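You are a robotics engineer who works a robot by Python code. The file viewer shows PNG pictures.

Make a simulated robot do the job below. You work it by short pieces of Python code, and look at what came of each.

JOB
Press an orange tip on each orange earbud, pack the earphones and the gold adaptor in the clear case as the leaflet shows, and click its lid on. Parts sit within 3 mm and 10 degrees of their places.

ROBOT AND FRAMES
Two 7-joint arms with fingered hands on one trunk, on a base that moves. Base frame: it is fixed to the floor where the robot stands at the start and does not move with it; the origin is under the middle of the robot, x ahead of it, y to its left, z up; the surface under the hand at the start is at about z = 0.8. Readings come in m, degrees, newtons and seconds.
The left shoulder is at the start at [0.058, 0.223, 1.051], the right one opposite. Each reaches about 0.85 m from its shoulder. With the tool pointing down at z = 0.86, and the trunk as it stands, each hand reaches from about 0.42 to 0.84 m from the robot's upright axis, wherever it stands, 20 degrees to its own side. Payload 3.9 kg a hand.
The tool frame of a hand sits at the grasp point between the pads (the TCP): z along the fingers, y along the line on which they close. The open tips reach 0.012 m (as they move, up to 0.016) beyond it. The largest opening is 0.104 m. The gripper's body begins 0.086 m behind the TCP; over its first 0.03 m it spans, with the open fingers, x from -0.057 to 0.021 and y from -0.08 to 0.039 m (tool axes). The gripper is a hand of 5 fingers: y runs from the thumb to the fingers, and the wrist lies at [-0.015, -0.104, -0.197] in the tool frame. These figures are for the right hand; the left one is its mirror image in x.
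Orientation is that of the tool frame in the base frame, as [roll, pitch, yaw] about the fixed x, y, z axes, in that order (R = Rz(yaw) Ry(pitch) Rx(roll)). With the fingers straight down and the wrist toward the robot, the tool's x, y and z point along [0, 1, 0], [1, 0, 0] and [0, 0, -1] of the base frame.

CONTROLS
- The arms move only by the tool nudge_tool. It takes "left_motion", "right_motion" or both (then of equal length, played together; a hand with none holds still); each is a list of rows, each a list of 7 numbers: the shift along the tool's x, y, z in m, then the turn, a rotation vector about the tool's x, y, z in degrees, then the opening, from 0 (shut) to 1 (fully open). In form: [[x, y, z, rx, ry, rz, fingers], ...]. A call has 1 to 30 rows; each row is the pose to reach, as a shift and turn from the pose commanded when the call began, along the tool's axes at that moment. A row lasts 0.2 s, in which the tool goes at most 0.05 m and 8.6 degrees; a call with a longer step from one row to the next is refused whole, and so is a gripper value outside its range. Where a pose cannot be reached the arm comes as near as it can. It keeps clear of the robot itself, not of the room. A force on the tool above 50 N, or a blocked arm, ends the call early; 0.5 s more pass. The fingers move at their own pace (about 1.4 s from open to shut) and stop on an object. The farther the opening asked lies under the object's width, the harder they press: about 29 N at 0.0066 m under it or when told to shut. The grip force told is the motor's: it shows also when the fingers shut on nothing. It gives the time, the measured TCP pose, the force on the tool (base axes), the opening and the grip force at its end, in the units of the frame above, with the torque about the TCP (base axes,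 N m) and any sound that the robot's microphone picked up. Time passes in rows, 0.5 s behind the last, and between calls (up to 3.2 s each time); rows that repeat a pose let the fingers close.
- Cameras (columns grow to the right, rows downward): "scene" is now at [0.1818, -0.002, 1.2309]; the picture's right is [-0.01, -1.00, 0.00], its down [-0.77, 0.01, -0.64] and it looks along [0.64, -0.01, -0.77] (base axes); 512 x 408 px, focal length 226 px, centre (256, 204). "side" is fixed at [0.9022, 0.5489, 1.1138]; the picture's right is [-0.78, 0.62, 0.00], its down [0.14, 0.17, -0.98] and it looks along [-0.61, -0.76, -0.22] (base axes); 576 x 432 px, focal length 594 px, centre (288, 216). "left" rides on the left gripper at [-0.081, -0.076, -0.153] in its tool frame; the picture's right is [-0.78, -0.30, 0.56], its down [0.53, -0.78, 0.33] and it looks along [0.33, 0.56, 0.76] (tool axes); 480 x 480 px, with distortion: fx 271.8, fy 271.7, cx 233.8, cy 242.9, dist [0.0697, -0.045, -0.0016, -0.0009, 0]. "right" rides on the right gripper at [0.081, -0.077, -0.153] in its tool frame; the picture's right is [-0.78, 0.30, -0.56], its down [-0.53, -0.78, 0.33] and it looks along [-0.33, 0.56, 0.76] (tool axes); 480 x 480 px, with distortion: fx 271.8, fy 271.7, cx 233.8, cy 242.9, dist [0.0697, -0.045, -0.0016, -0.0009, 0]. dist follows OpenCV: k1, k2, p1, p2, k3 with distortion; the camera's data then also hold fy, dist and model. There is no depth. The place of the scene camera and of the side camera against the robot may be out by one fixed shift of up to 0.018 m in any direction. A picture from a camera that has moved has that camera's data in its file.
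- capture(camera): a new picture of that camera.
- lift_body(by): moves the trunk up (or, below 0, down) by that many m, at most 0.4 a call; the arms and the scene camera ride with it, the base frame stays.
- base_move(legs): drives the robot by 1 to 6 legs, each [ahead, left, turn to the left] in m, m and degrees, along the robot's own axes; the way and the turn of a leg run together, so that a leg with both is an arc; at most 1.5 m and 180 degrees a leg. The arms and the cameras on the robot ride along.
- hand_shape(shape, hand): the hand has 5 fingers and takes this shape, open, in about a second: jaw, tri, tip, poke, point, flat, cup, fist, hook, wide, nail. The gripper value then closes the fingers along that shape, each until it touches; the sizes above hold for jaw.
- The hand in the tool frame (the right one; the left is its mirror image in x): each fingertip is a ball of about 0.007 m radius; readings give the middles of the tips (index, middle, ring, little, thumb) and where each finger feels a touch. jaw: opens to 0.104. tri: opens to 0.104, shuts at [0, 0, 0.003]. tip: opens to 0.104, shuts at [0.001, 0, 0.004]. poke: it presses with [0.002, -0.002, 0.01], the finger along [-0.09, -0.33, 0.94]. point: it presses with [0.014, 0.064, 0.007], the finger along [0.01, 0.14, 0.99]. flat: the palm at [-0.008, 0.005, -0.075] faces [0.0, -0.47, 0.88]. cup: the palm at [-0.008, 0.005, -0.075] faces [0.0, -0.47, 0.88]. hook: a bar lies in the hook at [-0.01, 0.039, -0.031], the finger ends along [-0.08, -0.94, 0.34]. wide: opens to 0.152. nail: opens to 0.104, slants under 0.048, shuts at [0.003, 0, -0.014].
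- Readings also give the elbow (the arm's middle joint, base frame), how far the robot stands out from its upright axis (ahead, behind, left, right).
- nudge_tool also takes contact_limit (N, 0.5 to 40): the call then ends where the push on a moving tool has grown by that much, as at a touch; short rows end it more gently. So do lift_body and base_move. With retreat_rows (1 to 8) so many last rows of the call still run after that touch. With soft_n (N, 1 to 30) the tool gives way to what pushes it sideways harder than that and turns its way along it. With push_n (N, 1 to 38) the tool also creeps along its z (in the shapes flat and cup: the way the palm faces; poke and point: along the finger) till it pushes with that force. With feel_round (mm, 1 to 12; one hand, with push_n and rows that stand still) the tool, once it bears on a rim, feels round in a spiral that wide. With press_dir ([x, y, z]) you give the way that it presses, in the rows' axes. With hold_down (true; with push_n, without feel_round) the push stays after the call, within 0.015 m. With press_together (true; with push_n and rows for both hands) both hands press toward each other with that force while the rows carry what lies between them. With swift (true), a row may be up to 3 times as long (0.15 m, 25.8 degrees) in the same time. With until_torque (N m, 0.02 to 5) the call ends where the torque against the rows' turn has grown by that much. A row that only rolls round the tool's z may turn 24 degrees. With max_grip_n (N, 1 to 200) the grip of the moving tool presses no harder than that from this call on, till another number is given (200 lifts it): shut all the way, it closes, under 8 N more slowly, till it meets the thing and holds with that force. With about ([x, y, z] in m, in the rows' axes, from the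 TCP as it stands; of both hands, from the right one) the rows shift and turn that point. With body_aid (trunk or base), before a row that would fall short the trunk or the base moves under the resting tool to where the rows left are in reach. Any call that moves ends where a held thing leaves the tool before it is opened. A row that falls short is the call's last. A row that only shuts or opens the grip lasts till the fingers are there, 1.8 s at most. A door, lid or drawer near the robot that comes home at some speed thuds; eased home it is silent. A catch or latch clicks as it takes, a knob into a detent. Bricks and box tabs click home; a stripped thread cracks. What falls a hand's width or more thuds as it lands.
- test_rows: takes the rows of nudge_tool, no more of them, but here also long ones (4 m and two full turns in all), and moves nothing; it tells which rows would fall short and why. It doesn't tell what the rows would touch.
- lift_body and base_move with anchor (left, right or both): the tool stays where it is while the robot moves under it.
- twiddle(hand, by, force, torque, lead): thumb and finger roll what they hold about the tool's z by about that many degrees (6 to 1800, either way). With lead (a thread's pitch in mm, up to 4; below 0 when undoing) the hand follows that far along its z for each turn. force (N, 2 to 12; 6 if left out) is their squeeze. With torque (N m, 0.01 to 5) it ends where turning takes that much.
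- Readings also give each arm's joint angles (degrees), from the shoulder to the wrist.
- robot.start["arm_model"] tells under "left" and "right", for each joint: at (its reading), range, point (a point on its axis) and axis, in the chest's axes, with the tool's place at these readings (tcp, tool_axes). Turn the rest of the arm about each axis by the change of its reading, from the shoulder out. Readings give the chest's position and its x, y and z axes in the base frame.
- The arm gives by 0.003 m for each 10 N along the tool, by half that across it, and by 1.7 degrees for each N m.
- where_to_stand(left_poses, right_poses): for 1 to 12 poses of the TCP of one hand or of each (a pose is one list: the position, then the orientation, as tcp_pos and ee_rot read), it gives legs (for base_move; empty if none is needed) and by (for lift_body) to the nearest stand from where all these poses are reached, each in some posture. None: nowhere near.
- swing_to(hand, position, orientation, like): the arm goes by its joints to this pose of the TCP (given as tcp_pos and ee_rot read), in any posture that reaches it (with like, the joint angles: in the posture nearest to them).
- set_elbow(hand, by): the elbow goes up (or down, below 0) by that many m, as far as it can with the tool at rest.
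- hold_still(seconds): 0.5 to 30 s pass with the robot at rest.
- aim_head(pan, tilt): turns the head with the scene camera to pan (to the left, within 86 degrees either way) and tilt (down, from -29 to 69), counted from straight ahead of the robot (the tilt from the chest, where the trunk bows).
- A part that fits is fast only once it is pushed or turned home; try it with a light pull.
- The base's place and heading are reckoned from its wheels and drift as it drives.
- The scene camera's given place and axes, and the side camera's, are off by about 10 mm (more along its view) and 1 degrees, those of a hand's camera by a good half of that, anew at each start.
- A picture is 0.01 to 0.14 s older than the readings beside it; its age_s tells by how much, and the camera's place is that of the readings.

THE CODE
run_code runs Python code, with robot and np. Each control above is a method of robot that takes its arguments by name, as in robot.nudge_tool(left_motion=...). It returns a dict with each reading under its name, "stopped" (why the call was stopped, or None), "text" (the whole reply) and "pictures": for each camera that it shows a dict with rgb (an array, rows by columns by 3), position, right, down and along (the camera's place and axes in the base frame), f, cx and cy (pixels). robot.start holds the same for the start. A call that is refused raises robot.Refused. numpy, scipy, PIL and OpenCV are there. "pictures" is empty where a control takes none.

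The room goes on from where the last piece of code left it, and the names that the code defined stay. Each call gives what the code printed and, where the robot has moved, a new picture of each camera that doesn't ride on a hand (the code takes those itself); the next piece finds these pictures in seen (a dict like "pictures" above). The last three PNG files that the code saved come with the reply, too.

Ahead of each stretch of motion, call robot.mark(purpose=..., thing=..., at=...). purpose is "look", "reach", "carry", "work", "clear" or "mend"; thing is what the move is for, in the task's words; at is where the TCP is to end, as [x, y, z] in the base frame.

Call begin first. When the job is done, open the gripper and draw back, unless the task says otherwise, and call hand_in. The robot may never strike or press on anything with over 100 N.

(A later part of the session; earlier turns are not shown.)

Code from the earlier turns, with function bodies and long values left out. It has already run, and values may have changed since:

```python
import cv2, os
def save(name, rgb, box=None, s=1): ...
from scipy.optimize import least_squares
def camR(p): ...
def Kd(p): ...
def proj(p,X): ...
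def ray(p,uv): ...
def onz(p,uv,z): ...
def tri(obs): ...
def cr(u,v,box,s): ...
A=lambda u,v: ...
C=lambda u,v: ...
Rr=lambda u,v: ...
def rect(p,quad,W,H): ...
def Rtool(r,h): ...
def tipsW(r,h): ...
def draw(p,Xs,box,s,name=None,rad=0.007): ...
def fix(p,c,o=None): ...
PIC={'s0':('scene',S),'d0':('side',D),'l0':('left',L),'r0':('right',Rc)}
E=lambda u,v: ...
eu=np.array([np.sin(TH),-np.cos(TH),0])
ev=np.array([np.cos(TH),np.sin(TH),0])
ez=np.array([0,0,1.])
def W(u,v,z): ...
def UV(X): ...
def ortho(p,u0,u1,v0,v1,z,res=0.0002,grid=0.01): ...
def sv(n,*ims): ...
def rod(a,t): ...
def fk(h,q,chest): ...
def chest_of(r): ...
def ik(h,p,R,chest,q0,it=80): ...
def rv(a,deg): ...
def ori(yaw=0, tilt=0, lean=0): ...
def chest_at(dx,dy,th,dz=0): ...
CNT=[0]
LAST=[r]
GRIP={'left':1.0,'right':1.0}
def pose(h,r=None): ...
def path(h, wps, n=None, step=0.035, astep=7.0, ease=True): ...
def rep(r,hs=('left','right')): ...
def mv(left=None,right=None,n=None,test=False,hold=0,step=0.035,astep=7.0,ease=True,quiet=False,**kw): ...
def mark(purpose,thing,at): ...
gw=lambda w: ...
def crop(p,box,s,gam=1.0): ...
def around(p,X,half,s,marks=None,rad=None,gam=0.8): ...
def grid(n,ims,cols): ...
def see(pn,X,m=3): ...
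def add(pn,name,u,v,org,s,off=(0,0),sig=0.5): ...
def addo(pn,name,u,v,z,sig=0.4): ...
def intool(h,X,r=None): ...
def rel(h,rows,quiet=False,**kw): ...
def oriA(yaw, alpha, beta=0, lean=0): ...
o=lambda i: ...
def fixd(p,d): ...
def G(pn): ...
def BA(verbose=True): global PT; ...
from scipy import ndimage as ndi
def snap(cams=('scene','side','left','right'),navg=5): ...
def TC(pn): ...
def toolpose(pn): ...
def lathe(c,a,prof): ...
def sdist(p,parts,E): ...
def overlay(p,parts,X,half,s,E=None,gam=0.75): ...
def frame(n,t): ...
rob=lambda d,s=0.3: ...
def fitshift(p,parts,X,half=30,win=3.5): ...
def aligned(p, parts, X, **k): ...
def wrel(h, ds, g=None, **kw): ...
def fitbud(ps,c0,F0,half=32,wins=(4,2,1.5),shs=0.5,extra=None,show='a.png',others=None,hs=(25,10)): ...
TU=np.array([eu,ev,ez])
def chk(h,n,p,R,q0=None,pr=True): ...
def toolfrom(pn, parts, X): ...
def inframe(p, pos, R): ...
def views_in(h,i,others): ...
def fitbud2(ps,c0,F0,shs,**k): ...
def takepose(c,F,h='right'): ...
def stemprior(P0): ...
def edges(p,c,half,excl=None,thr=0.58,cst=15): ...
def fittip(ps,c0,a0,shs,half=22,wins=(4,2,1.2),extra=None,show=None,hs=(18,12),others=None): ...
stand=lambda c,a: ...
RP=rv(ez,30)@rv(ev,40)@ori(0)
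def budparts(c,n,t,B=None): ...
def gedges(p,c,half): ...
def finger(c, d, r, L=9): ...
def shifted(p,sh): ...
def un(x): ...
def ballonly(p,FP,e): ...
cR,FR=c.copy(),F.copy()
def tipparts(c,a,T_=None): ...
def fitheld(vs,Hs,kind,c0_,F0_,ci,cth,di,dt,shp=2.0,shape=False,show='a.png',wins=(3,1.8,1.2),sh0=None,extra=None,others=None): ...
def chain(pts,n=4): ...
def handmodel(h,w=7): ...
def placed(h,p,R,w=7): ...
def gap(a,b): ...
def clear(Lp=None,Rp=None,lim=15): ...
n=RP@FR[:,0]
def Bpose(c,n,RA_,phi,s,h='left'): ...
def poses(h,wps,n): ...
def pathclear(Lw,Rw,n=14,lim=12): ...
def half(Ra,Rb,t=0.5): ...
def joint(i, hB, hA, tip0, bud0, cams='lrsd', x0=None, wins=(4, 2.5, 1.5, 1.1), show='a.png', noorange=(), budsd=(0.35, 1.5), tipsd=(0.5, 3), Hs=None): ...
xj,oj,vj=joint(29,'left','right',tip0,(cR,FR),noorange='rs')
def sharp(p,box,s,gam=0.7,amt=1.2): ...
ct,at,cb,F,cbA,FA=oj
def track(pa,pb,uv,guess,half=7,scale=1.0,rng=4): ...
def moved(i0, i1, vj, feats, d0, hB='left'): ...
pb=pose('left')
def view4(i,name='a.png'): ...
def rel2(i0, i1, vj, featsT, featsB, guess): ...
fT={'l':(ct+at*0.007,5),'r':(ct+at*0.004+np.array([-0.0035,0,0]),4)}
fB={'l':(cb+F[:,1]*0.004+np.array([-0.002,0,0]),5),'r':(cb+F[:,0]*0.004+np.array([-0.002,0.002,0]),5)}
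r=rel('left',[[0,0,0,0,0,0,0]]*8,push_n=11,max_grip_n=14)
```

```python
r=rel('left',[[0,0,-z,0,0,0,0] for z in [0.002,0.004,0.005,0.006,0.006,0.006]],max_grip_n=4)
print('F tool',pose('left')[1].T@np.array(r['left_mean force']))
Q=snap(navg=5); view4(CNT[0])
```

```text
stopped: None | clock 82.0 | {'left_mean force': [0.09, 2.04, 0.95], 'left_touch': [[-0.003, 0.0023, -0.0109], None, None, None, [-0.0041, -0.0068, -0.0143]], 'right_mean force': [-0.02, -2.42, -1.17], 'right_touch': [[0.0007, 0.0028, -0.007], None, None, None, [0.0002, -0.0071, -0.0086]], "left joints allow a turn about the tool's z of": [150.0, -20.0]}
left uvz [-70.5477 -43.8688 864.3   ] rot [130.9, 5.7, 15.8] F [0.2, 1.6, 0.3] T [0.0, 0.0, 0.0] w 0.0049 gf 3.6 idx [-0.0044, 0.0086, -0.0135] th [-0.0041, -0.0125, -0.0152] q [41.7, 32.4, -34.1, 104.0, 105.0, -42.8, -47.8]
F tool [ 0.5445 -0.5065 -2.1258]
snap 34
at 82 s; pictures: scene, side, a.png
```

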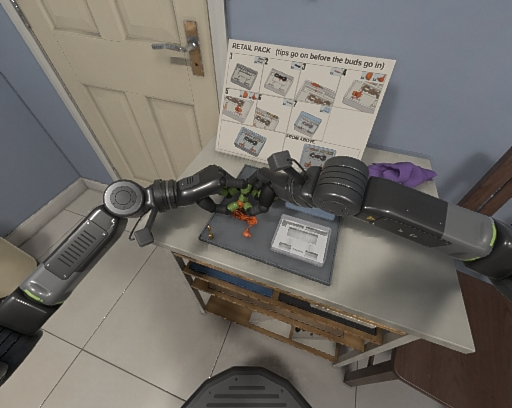

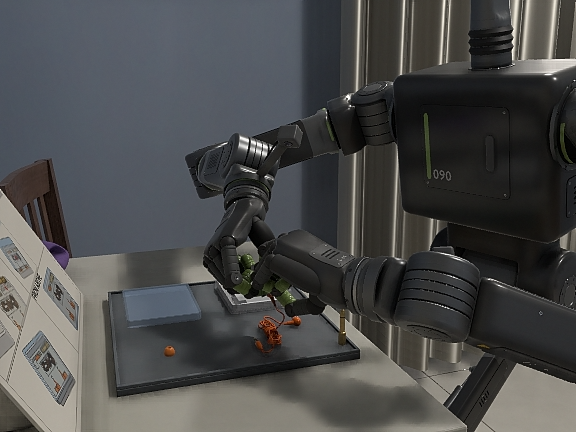

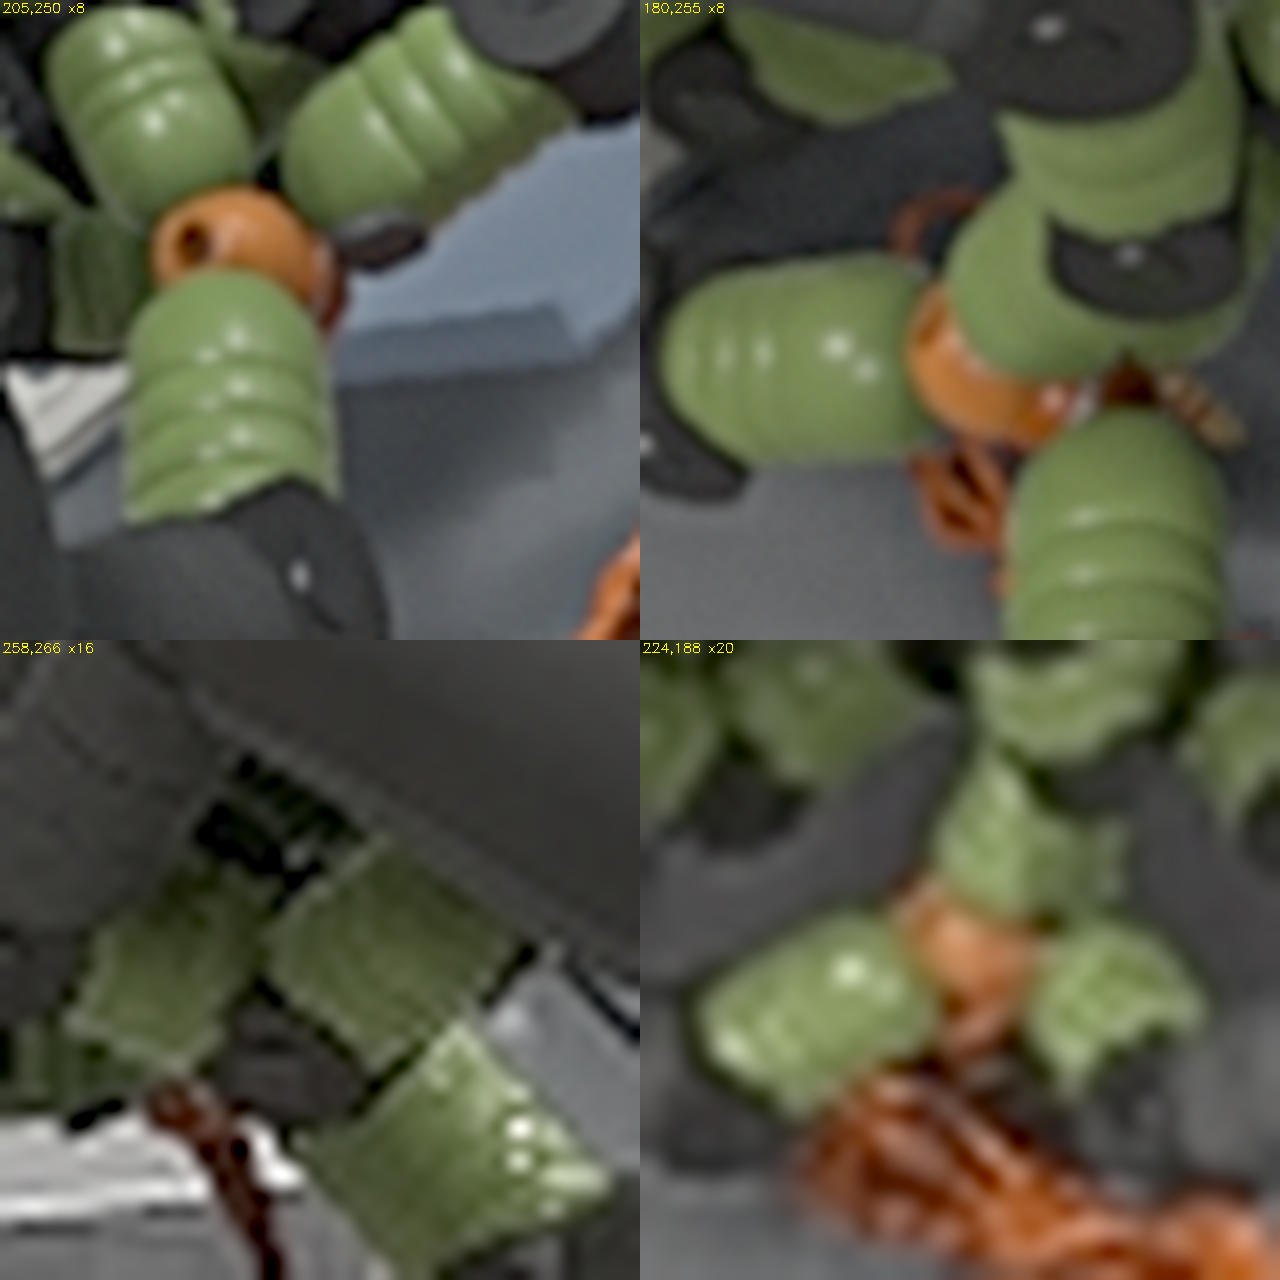

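```python
r=rel('left',[[0,0,-z,0,0,0,0] for z in [0.002,0.004,0.005,0.005,0.005]])
print('F tool',pose('left')[1].T@np.array(r['left_mean force']))
Q=snap(navg=5); view4(CNT[0])
```

```text
stopped: None | clock 83.1 | {'left_mean force': [0.53, -1.09, -1.28], 'left_touch': [[-0.0031, 0.004, -0.0094], None, None, None, [-0.0036, -0.007, -0.0122]], 'right_mean force': [-0.97, 1.37, 1.56], 'right_touch': [[0.0013, 0.0047, -0.0074], None, None, None, [0.0007, -0.0078, -0.0075]], "left joints allow a turn about the tool's z of": [150.0, -20.0]}
left uvz [-74.196  -45.2474 866.2   ] rot [130.9, 5.7, 15.8] F [1.0, -0.8, -1.5] T [0.0, 0.04, 0.01] w 0.0045 gf 3.8 idx [-0.0042, 0.009, -0.0132] th [-0.0042, -0.0121, -0.0144] q [41.7, 32.8, -33.8, 104.3, 105.3, -43.0, -47.7]
F tool [ 0.3393 -0.1655  1.7219]
snap 35
at 83 s; pictures: scene, side, a.png
```

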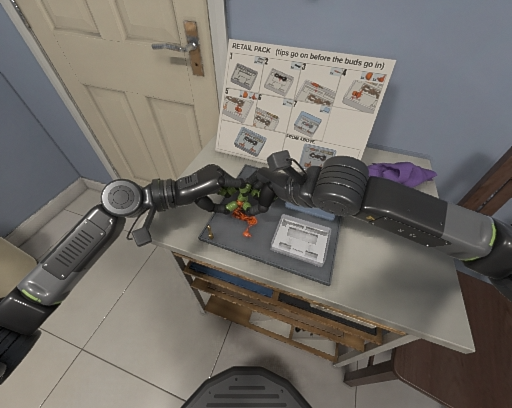

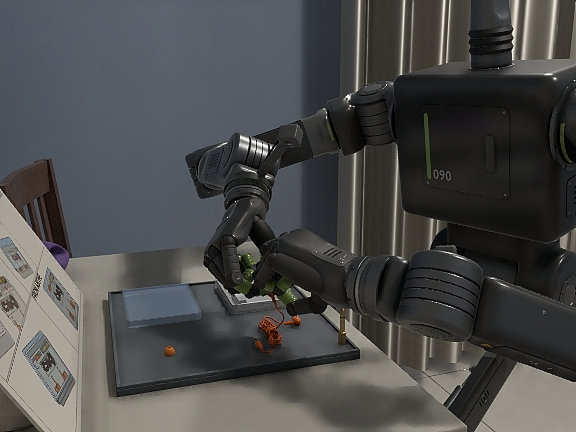

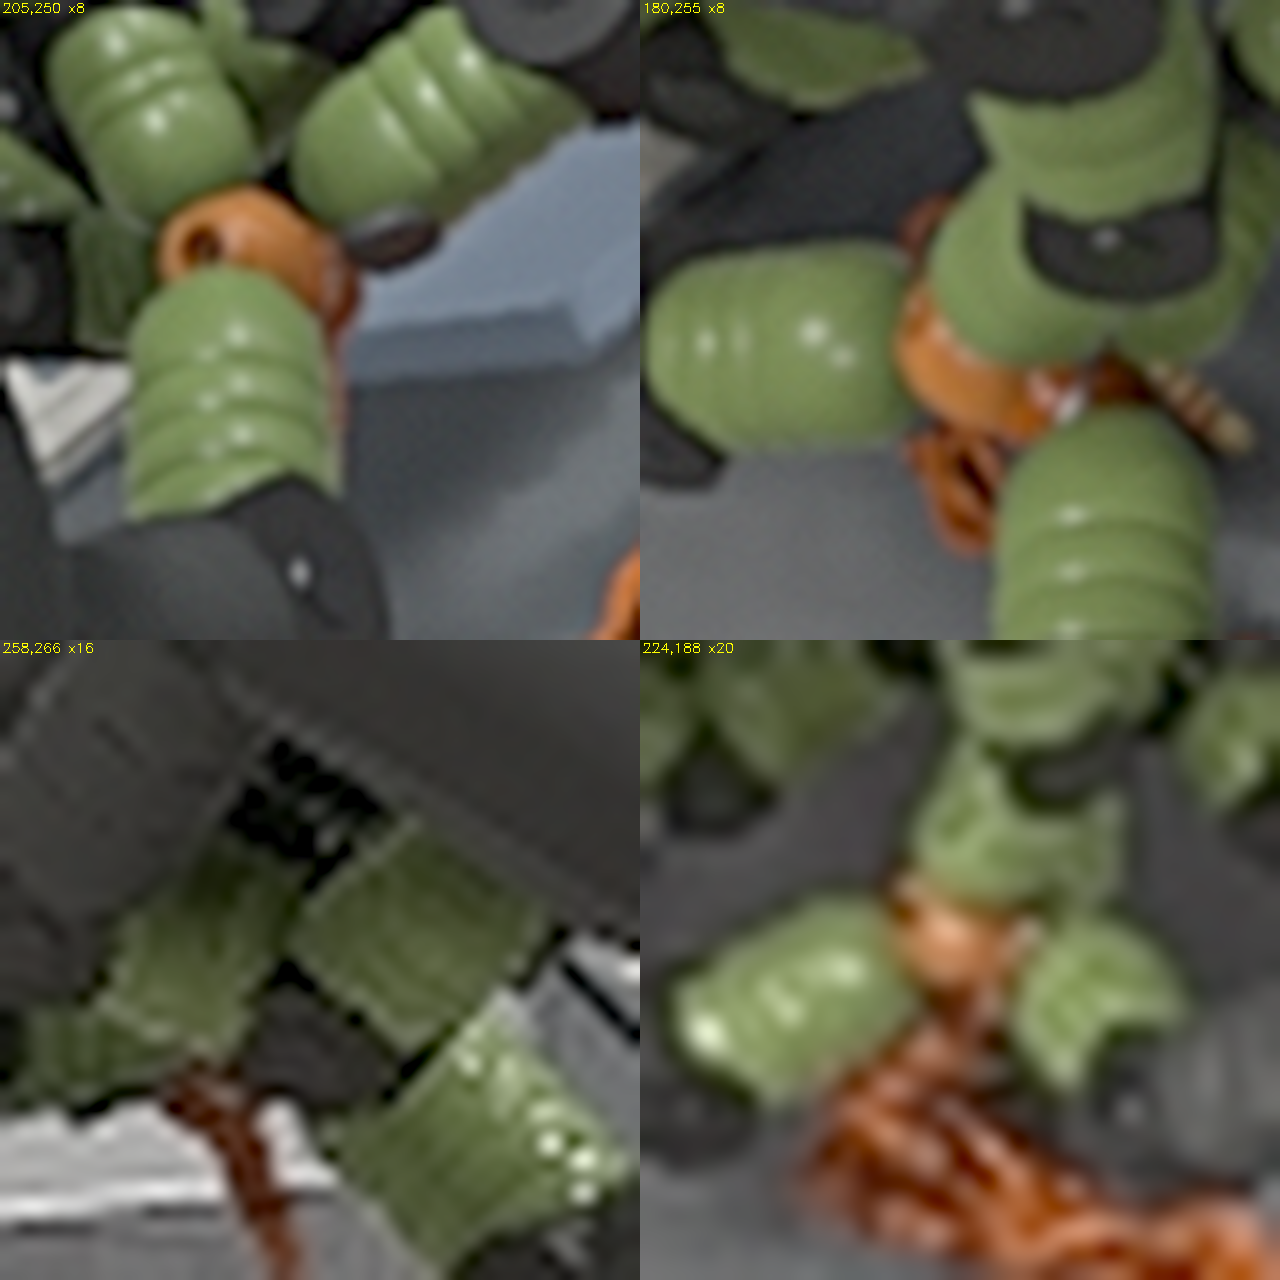

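```python
RTL=rv(ez,-50)@ori(0,0,45)
for psi,ln in ((10,30),(20,30),(25,35),(30,30),(20,20)):
    R_=rv(ez,psi)@ori(0,0,ln); p_=W(-0.094,-0.086,0.831)-R_@cR
    print(psi,ln,clear(None,(p_,R_,20),20),chk('right','',p_,R_,r['right_joint angles'],pr=False))
```

```text
10 30 [('Rthumb-adaptor', 16), ('Rthumb-tray', 3)] r [ 120  -10 -126  115 -133   97  -35] e0.000 m12 wrist [0.28 0.06 0.94] elb [ 0.36 -0.15  1.15]
20 30 [('Rthumb-tray', 3)] r [ 120   -5 -127  120 -144   93  -40] e0.000 m18 wrist [0.28 0.03 0.94] elb [ 0.37 -0.18  1.15]
25 35 [('Rthumb-tray', 0)] r [ 120   -6 -132  122 -152   95  -37] e0.000 m11 wrist [0.27 0.01 0.93] elb [ 0.37 -0.17  1.15]
30 30 [('Rthumb-tray', 3)] r [ 117    3 -127  124 -156   88  -47] e0.000 m7 wrist [ 0.29 -0.01  0.94] elb [ 0.37 -0.22  1.14]
20 20 [('Rthumb-tray', 9)] r [ 117    2 -120  119 -139   87  -51] e0.000 m25 wrist [0.3  0.03 0.97] elb [ 0.37 -0.22  1.14]
at 83 s; pictures: none, as the robot has not moved
```

```python
p0,R_=pose('left'); g=gw(0.02)
mark('clear','orange tip',p0-0.03*R_[:,2])
r=rel('left',[[0,0,0.002,0,0,0,g],[0,0,-0.005,0,0,0,g],[0,0,-0.016,0,0,0,g],[0,0,-0.03,0,0,0,g]],quiet=True)
Q=snap(); cw=pose('right')[0]+pose('right')[1]@cR
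grid('b.png',[around(Q[c],cw+0.008*n,h,s,marks=[cw+[0,0,1]],gam=0.7) for c,h,s in [('left',35,8),('right',35,8),('side',28,10)]],3)
RD_=rv(ez,20)@ori(0,0,25); pD=W(-0.094,-0.087,0.832)-RD_@cR
Lw=[(W(-0.15,-0.06,0.925),half(pose('left')[1],RTL),gw(0.022)),(W(-0.17,-0.05,0.93),RTL,gw(0.024))]
Rw=[(W(-0.078,-0.066,0.85),half(RP,RD_,0.6),0),(pD+[0,0,0.008]+0.006*ev,RD_,0),(pD,RD_,0)]
pathclear(Lw,Rw,lim=20); t=mv(Lw,Rw,test=True)
```

```text
snap 36
clearance {'Lindex-Rindex': (12, 0), 'Lindex-Rthumb': (16, 0), 'Lthumb-Rindex': (16, 0), 'Lthumb-Rthumb': (19, 0), 'Rthumb-tray': (10, 13)}
10 every row is in reach
left fingertips at the last pose, as now bent (base frame): [[0.522, 0.096, 0.952], [0.52, 0.137, 0.96], [0.533, 0.15, 0.964], [0.542, 0.159, 0.968], [0.513, 0.121, 0.928]]
right fingertips at the last pose, as now bent (base frame): [[0.465, 0.044, 0.841], [0.442, 0.03, 0.879], [0.437, 0.015, 0.885], [0.433, 0.003, 0.888], [0.456, 0.043, 0.838]]
at 85 s; pictures: scene, side, b.png
```

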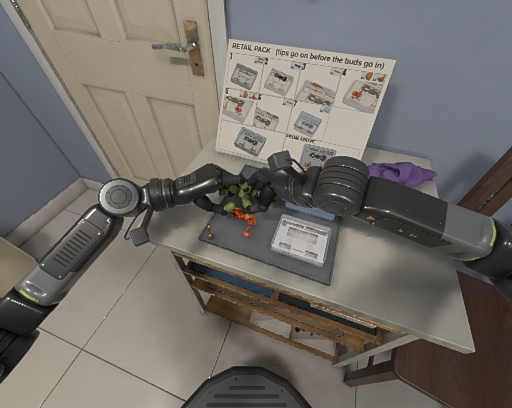

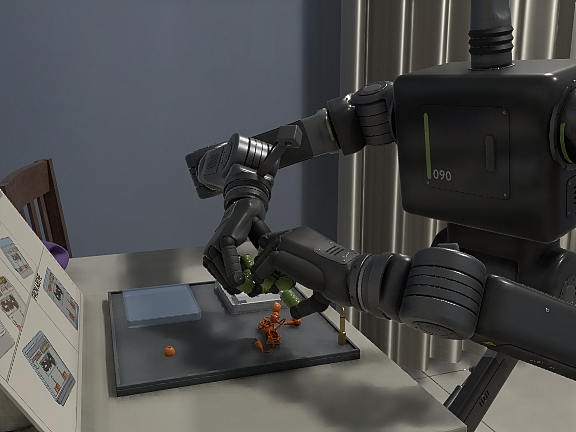

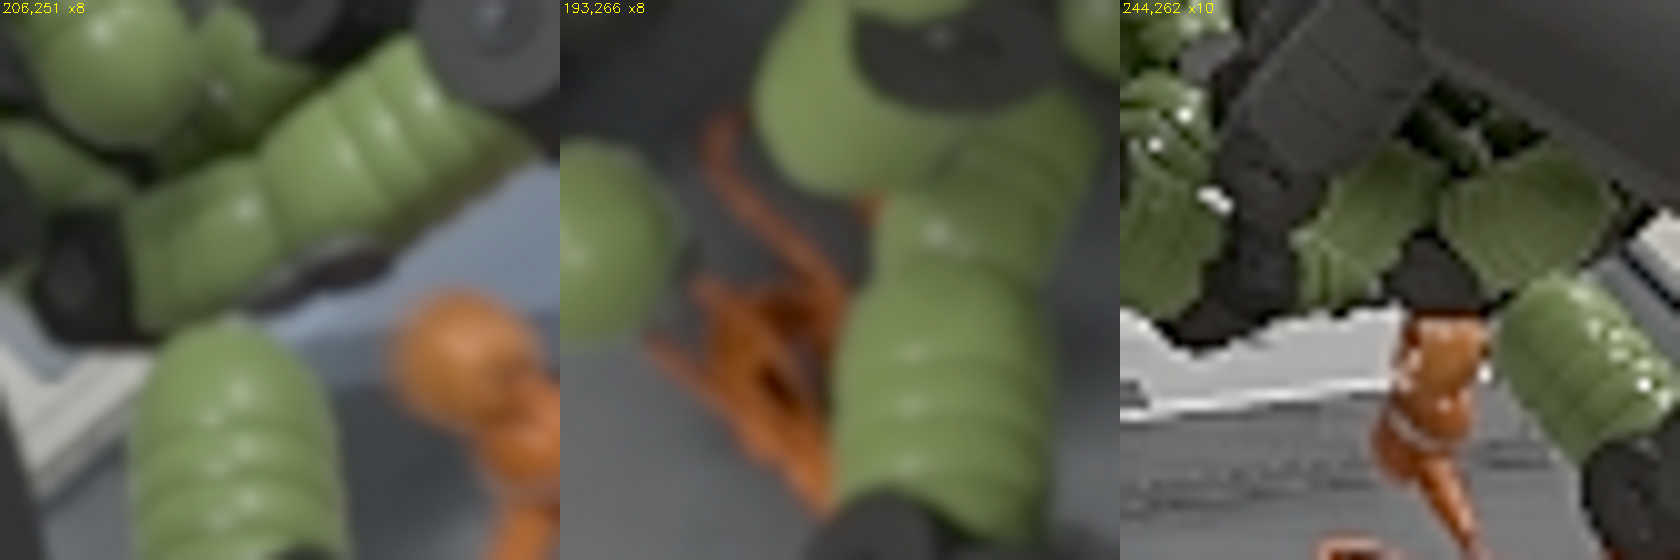

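```python
rep(r)
Q=snap()
save('a.png',Q['left']['rgb'],(150,200,400,450),4); save('b.png',Q['side']['rgb'],(220,260,330,370),9); save('c.png',Q['scene']['rgb'],(205,175,285,255),12)
```

```text
stopped: stopped in row 4 (right hand): the held thing left the tool; the commanded pose is now the measured one | clock 84.2 | {"left joints allow a turn about the tool's z of": [160.0, -20.0], 'heard': 'pop', 'stopped in row 4 (right hand)': 'the held thing left the tool; the commanded pose is now the measured one'}
left uvz [-74.568  -46.2432 869.6   ] rot [131.1, 5.8, 15.5] F [0.5, -0.1, 0.1] T [0.0, 0.01, -0.03] w 0.0197 gf 0.0 idx [-0.0023, 0.0175, -0.0143] th [-0.0041, -0.0186, -0.015] q [41.6, 33.1, -33.5, 104.7, 105.4, -43.2, -47.3]
right uvz [-72.0109 -48.484  856.4   ] rot [179.9, -40.0, 99.4] F [0.2, 0.1, 0.4] T [0.0, -0.04, 0.01] w 0.0 gf 21.8 idx [0.0042, 0.0035, -0.0145] th [0.0036, -0.0068, -0.016] q [74.1, 40.8, -69.5, 117.0, -127.0, 52.9, -99.1]
snap 37
at 89 s; pictures: a.png, b.png, c.png
```

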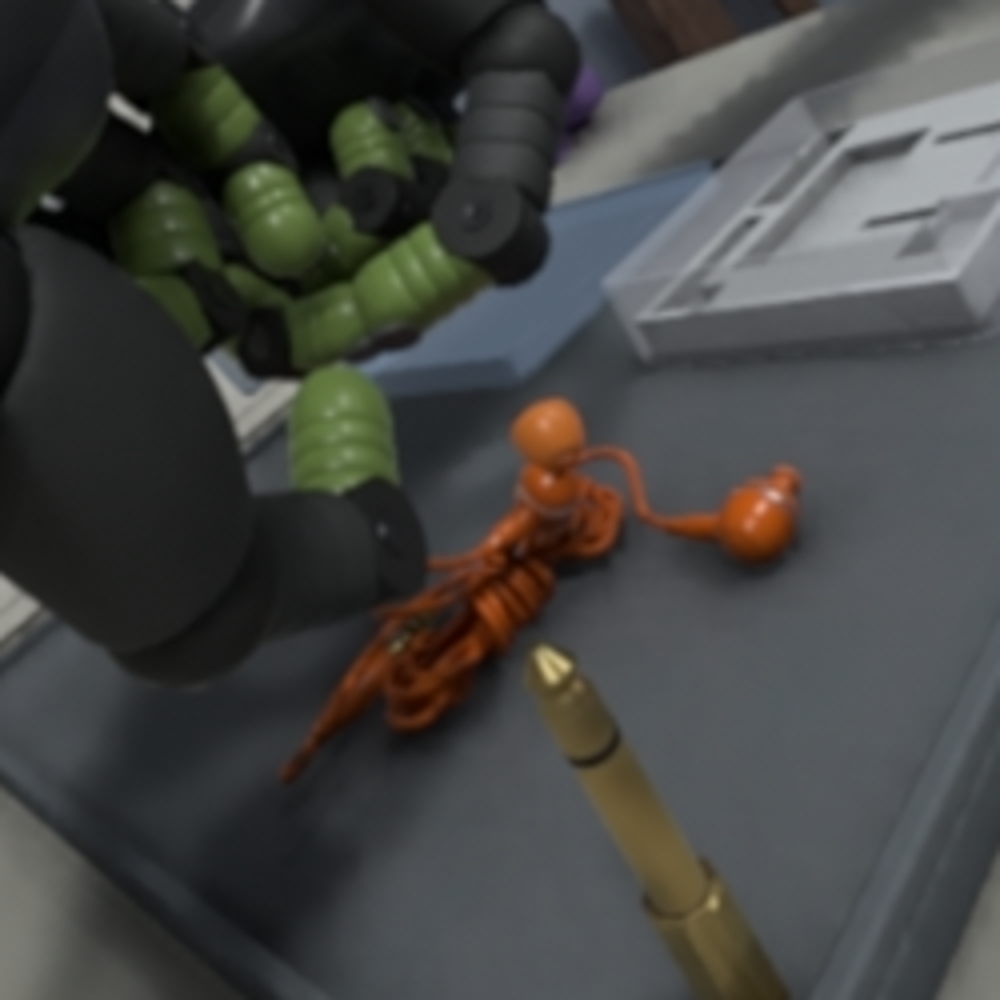

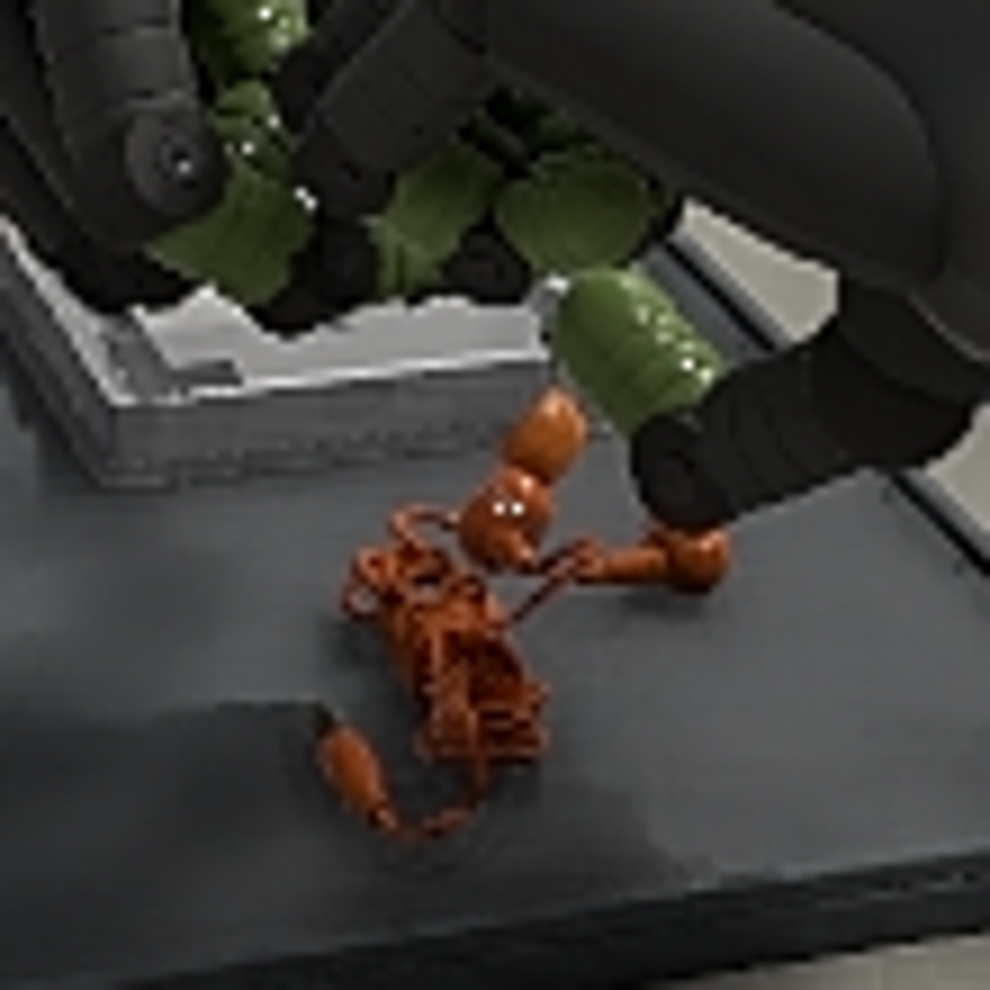

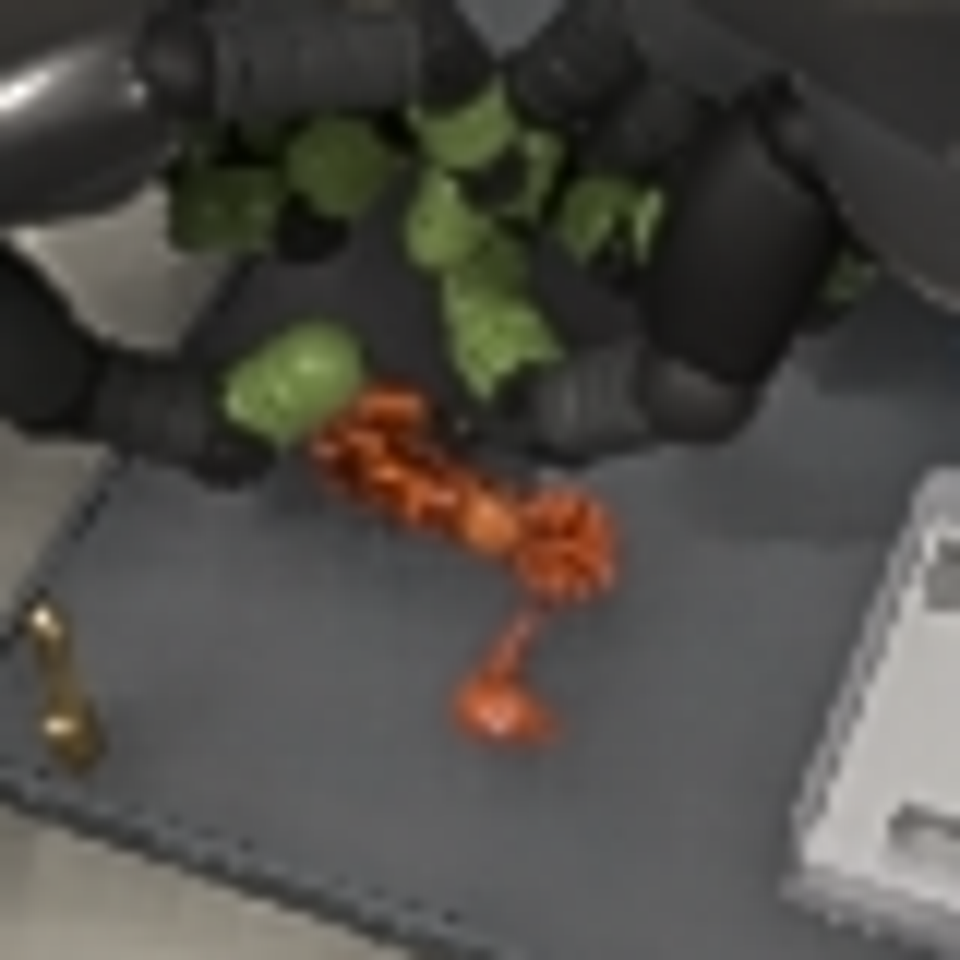

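```python
Q=snap(navg=10)
X1,e1=tri([(Q['left'],cr(548,432,(150,200),4)),(Q['side'],cr(545,435,(220,260),9)),(Q['scene'],cr(490,524,(205,175),12))])
X2,e2=tri([(Q['left'],cr(548,492,(150,200),4)),(Q['side'],cr(506,520,(220,260),9))])
print(UV(X1)*1000,e1,UV(X2)*1000,e2,np.linalg.norm(X1-X2)*1000)
mid=(X1+X2)/2
def sh_at(p,X,h,s,**k): uv=proj(p,X)[0]; x0,y0=int(round(uv[0]))-h,int(round(uv[1]))-h; return sharp(p,(max(x0,0),max(y0,0),max(x0,0)+2*h,max(y0,0)+2*h),s,**k)
grid('a.png',[sh_at(Q['left'],mid,30,11),sh_at(Q['right'],mid,30,11),sh_at(Q['side'],mid,22,15,amt=0),sh_at(Q['scene'],mid,15,22,amt=0.3)],2)
```

```text
snap 38
[-58.5227 -65.61   838.5879] [array([1.5, 1. ]), array([ 0.1, -0.3]), array([ 0. , -0.5])] [-61.0518 -58.8892 828.0765] [array([0.2, 0.6]), array([-0.1, -0.3])] 12.730113753286373
at 89 s; pictures: a.png
```

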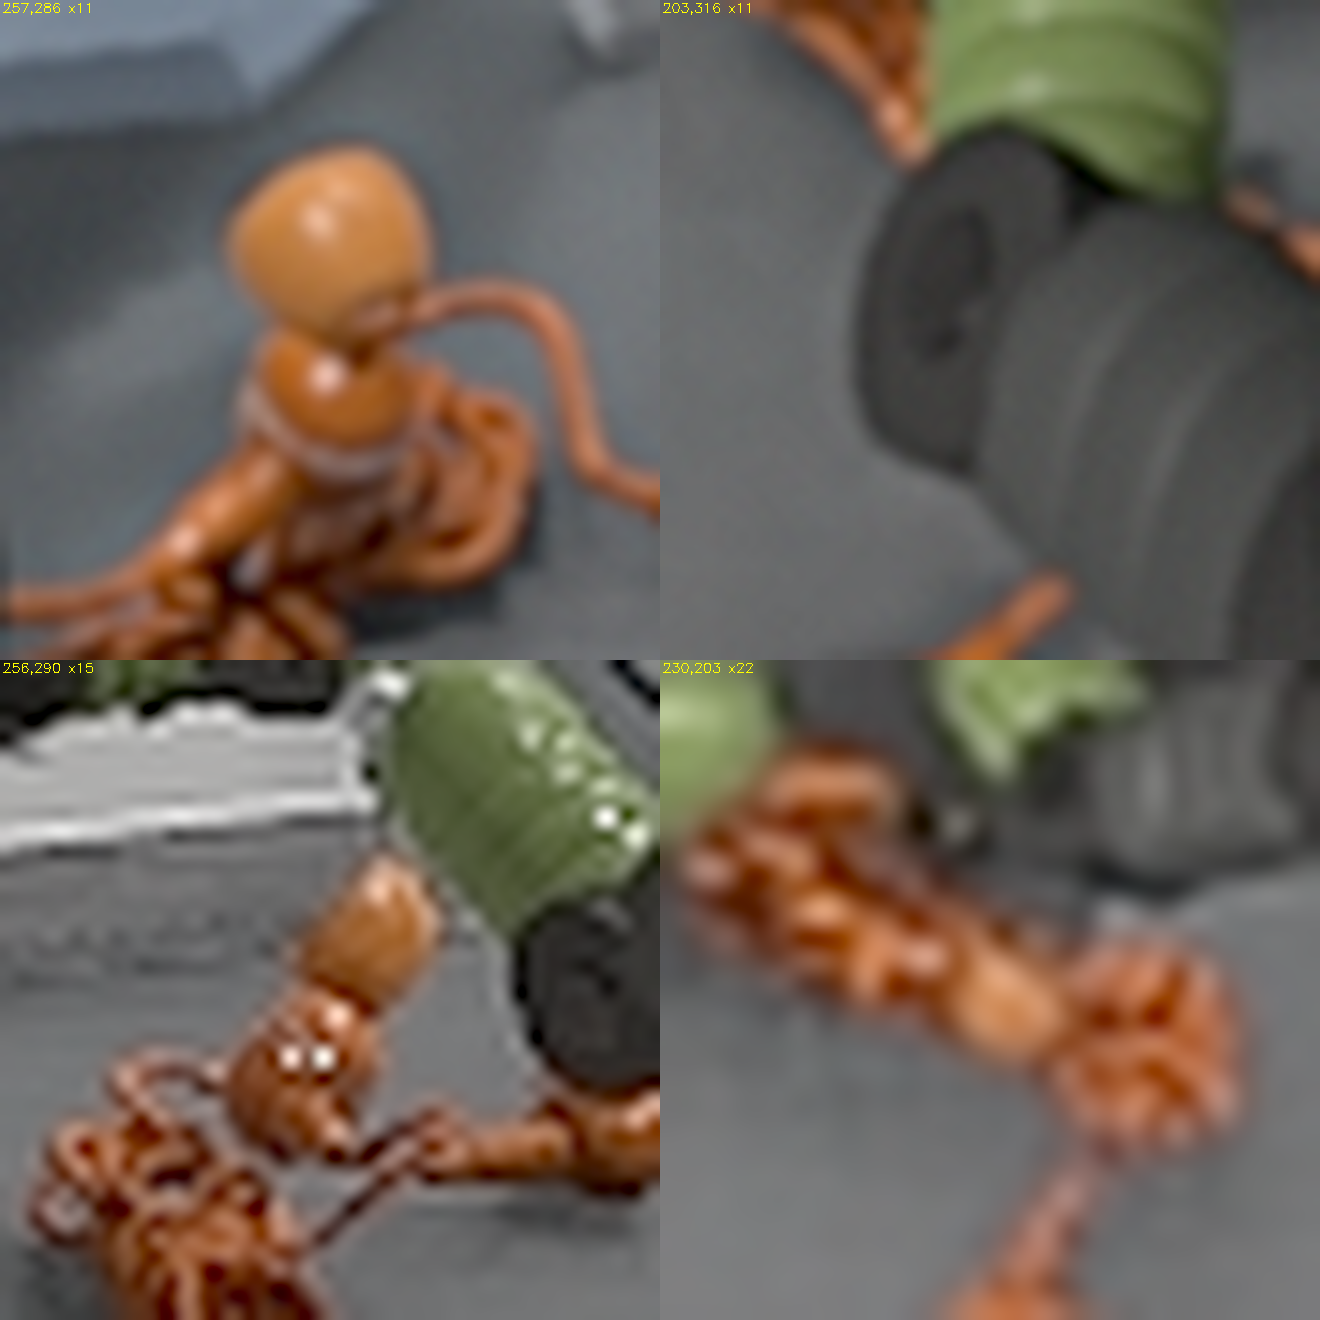

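```python
def edges(p,c,half,excl=None,thr=0.58,cst=15):
    if excl is None: excl=p.get('excl',True)
    if p['f']>500: cst=70; thr=0.45
    x0,y0=max(0,int(c[0])-half),max(0,int(c[1])-half); im=p['rgb'][y0:y0+2*half,x0:x0+2*half].astype(float)
    s=4; im=cv2.resize(im,None,fx=s,fy=s,interpolation=cv2.INTER_CUBIC); im=ndi.gaussian_filter(im,(1,1,0))
    grn=(im[...,1]-im[...,2]>0.16*im[...,1])&(im[...,1]-im[...,0]>0.06*im[...,1])&(im[...,1]>35)
    o=(im[...,0]-im[...,1])/(im[...,0]+im[...,1]+cst)
    hi=np.clip(ndi.maximum_filter(o,6*s+1),0.16,0.30); lo=np.clip(ndi.minimum_filter(o,6*s+1),-0.1,0.02)
    m=(o>lo+thr*(hi-lo)); m=ndi.binary_fill_holes(ndi.binary_closing(m,iterations=3))
    cs,_=cv2.findContours(m.astype(np.uint8),cv2.RETR_EXTERNAL,cv2.CHAIN_APPROX_NONE)
    P_=np.vstack([k[:,0] for k in cs if len(k)>25])
    ok=(P_.min(1)>4)&(P_[:,0]<m.shape[1]-5)&(P_[:,1]<m.shape[0]-5)
    if excl: ok&=~ndi.binary_dilation(ndi.binary_opening(grn,iterations=2),iterations=int(2.0*s))[P_[:,1],P_[:,0]]
    return ((P_[ok]+0.5)/s-0.5+[x0,y0])[::2]
pl_,pd_=Q['left'],Q['side']
ring,e=tri([(pl_,cr(328,415,(257,286),11)),(pd_,cr(308,1062-660,(256,290),15))]); send,e2=tri([(pl_,cr(150,575,(257,286),11)),(pd_,cr(368,1152-660,(256,290),15))])
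print(UV(ring)*1000,e,UV(send)*1000,e2)
nb=(X1-ring)/np.linalg.norm(X1-ring); cb_=ring-0.0044*nb; Fb=frame(nb,send-cb_)
v=ray(pl_,cr(372,312,(257,286),11))[0]; tt=np.linspace(0.1,0.25,600); Pts=pl_['position']+tt[:,None]*v; dd=np.linalg.norm(Pts-X1,axis=1); print(dd.min())
k=np.argmin(dd); cands=[Pts[k]-v*0.002,Pts[k]+v*0.002]
ims=[]
for h in cands:
    a=(h-X1)/np.linalg.norm(h-X1)
    c_,a_=fittip([pl_,pd_],X1-0.004*a,a,[0.5,0.5],wins=(2.5,1.5,1.0),others=budparts(cb_,*Fb.T[:2])[:1])
    print('tip base',UV(c_)*1000,'axis',TU@a_,'angle to nozzle',np.degrees(np.arccos(a_@nb)),'nozzle end in tip frame: along',(cb_+0.0142*nb-c_)@a_*1000,'dist to centre',np.linalg.norm(cb_+0.0142*nb-c_-0.004*a_)*1000)
    ims+=[overlay(p,tipparts(c_,a_)+budparts(cb_,*Fb.T[:2]),mid,h_,s_) for p,h_,s_ in((pl_,25,11),(pd_,20,13.75),(Q['scene'],12,22))]
print(TU@nb,TU@Fb[:,1]); grid('a.png',ims,3)
```

```text
[-61.6253 -59.3581 828.7861] [array([-0.1, -0.5]), array([0.1, 0.3])] [-79.2189 -58.6629 829.1352] [array([0.3, 0.9]), array([-0.2, -0.5])]
0.003867900833289468
shift [-0.01  0.15  0.3  -0.25]
tip base [-57.6477 -63.6684 841.4567] axis [-0.4979 -0.6401 -0.5851] angle to nozzle 105.81228079262468 nozzle end in tip frame: along 3.965450665471934 dist to centre 2.9941492072347216
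shift [-0.02  0.08  0.3  -0.13]
tip base [-59.8192 -66.3048 842.7467] axis [ 0.1692  0.1589 -0.9727] angle to nozzle 146.2290061497835 nozzle end in tip frame: along 6.231010331157736 dist to centre 2.4174031056492358
[ 0.2578 -0.5196  0.8146] [-0.9652 -0.1001  0.2416]
at 89 s; pictures: a.png
```

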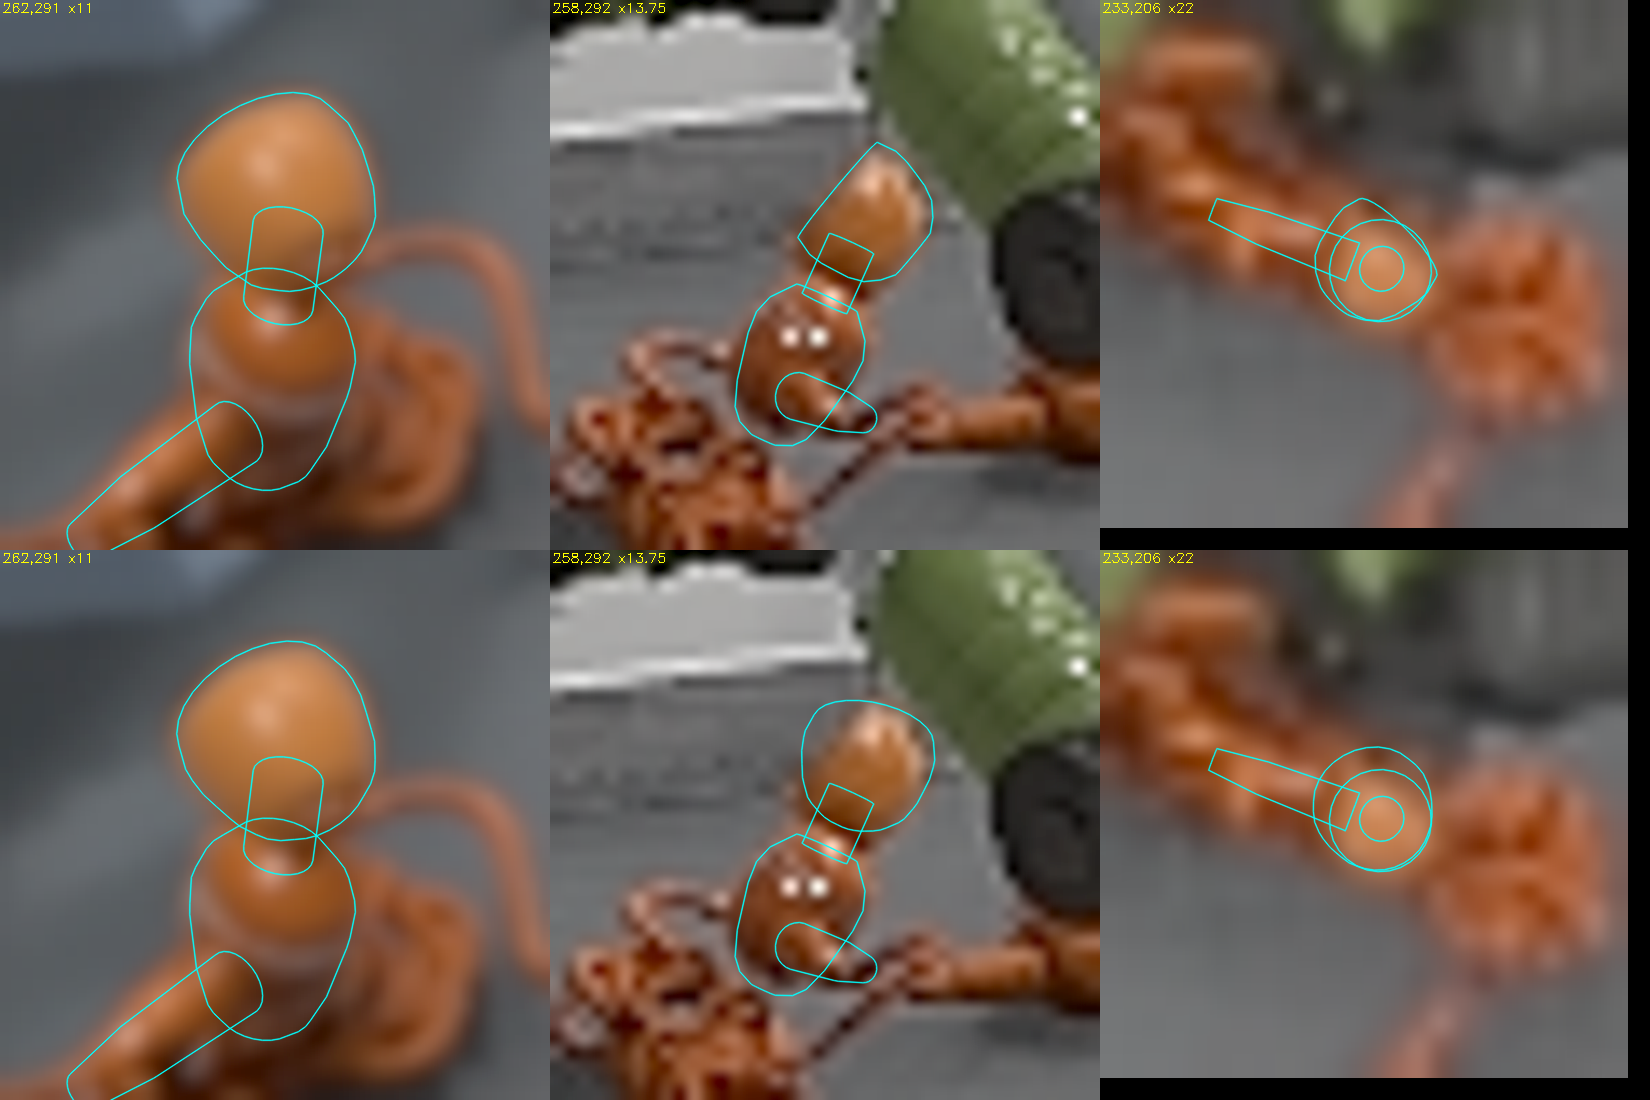

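```python
cT1,aT1=fittip([pl_,pd_],X1-0.004*(cands[0]-X1)/np.linalg.norm(cands[0]-X1),(cands[0]-X1)/np.linalg.norm(cands[0]-X1),[0.5,0.5],wins=(2.5,1.5,1.0),others=budparts(cb_,*Fb.T[:2])[:1])
LAST[0]=r; GRIP['right']=0.0; GRIP['left']=gw(0.02)
RS=ori(6,6,-4)
pin=cb_+0.014*Fb[:,1]; tS=pin-RS@np.array([-0.0035,-0.0015,-0.0105])
pl0,Rl0=pose('left'); pr0,Rr0=pose('right')
Lw=[(pl0-0.015*Rl0[:,2]+[0,0,0.005],Rl0,gw(0.019)),(tS+[0,0,0.05]-0.012*eu,half(Rl0,RS,0.7),gw(0.018)),(tS+[0,0,0.028],RS,gw(0.017))]
Rw=[(pr0+0.035*eu+[0,0,0.03],RP,gw(0.016)),(W(0.03,-0.04,0.915),rv(ez,35)@ori(0,48),gw(0.024))]
pathclear(Lw,Rw,lim=20); t=mv(Lw,Rw,test=True)
assert 'every row is in reach' in t['text']
mark('mend','left orange earbud',tS)
r=mv(Lw,Rw,max_grip_n=7)
Q=snap(navg=8)
grid('a.png',[sh_at(Q['left'],mid,45,7),sh_at(Q['right'],mid,45,7),sh_at(Q['side'],mid,35,9,amt=0),sh_at(Q['scene'],mid,21,15,amt=0.3)],2)
```

```text
shift [-0.01  0.15  0.3  -0.25]
clearance {}
15 every row is in reach
left fingertips at the last pose, as now bent (base frame): [[0.502, 0.01, 0.859], [0.485, 0.023, 0.894], [0.486, 0.038, 0.904], [0.489, 0.049, 0.912], [0.468, 0.019, 0.862]]
right fingertips at the last pose, as now bent (base frame): [[0.469, -0.099, 0.93], [0.475, -0.141, 0.949], [0.477, -0.156, 0.942], [0.478, -0.168, 0.936], [0.461, -0.102, 0.93]]
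stopped: None | clock 93.0 | {"left joints allow a turn about the tool's z of": [210.0, -120.0], "right joints allow a turn about the tool's z of": [360.0, -20.0]}
left uvz [-80.8679 -58.9931 845.5   ] rot [-176.6, -6.5, 75.0] F [0.9, -0.6, -0.2] T [-0.01, -0.01, -0.01] w 0.0184 gf 0.1 idx [-0.0026, 0.0159, -0.0143] th [-0.0031, -0.0166, -0.0153] q [72.0, 16.8, -59.7, 112.7, 36.1, -107.1, 53.0]
right uvz [ 30.4518 -40.9817 915.7   ] rot [179.7, -47.8, 104.3] F [-0.7, 0.2, 0.4] T [0.01, -0.03, 0.03] w 0.024 gf 0.0 idx [0.0024, 0.0191, -0.0143] th [0.003, -0.0202, -0.0148] q [73.4, 61.8, -61.2, 121.5, -94.4, 43.1, -122.7]
snap 39
at 93 s; pictures: scene, side, a.png
```

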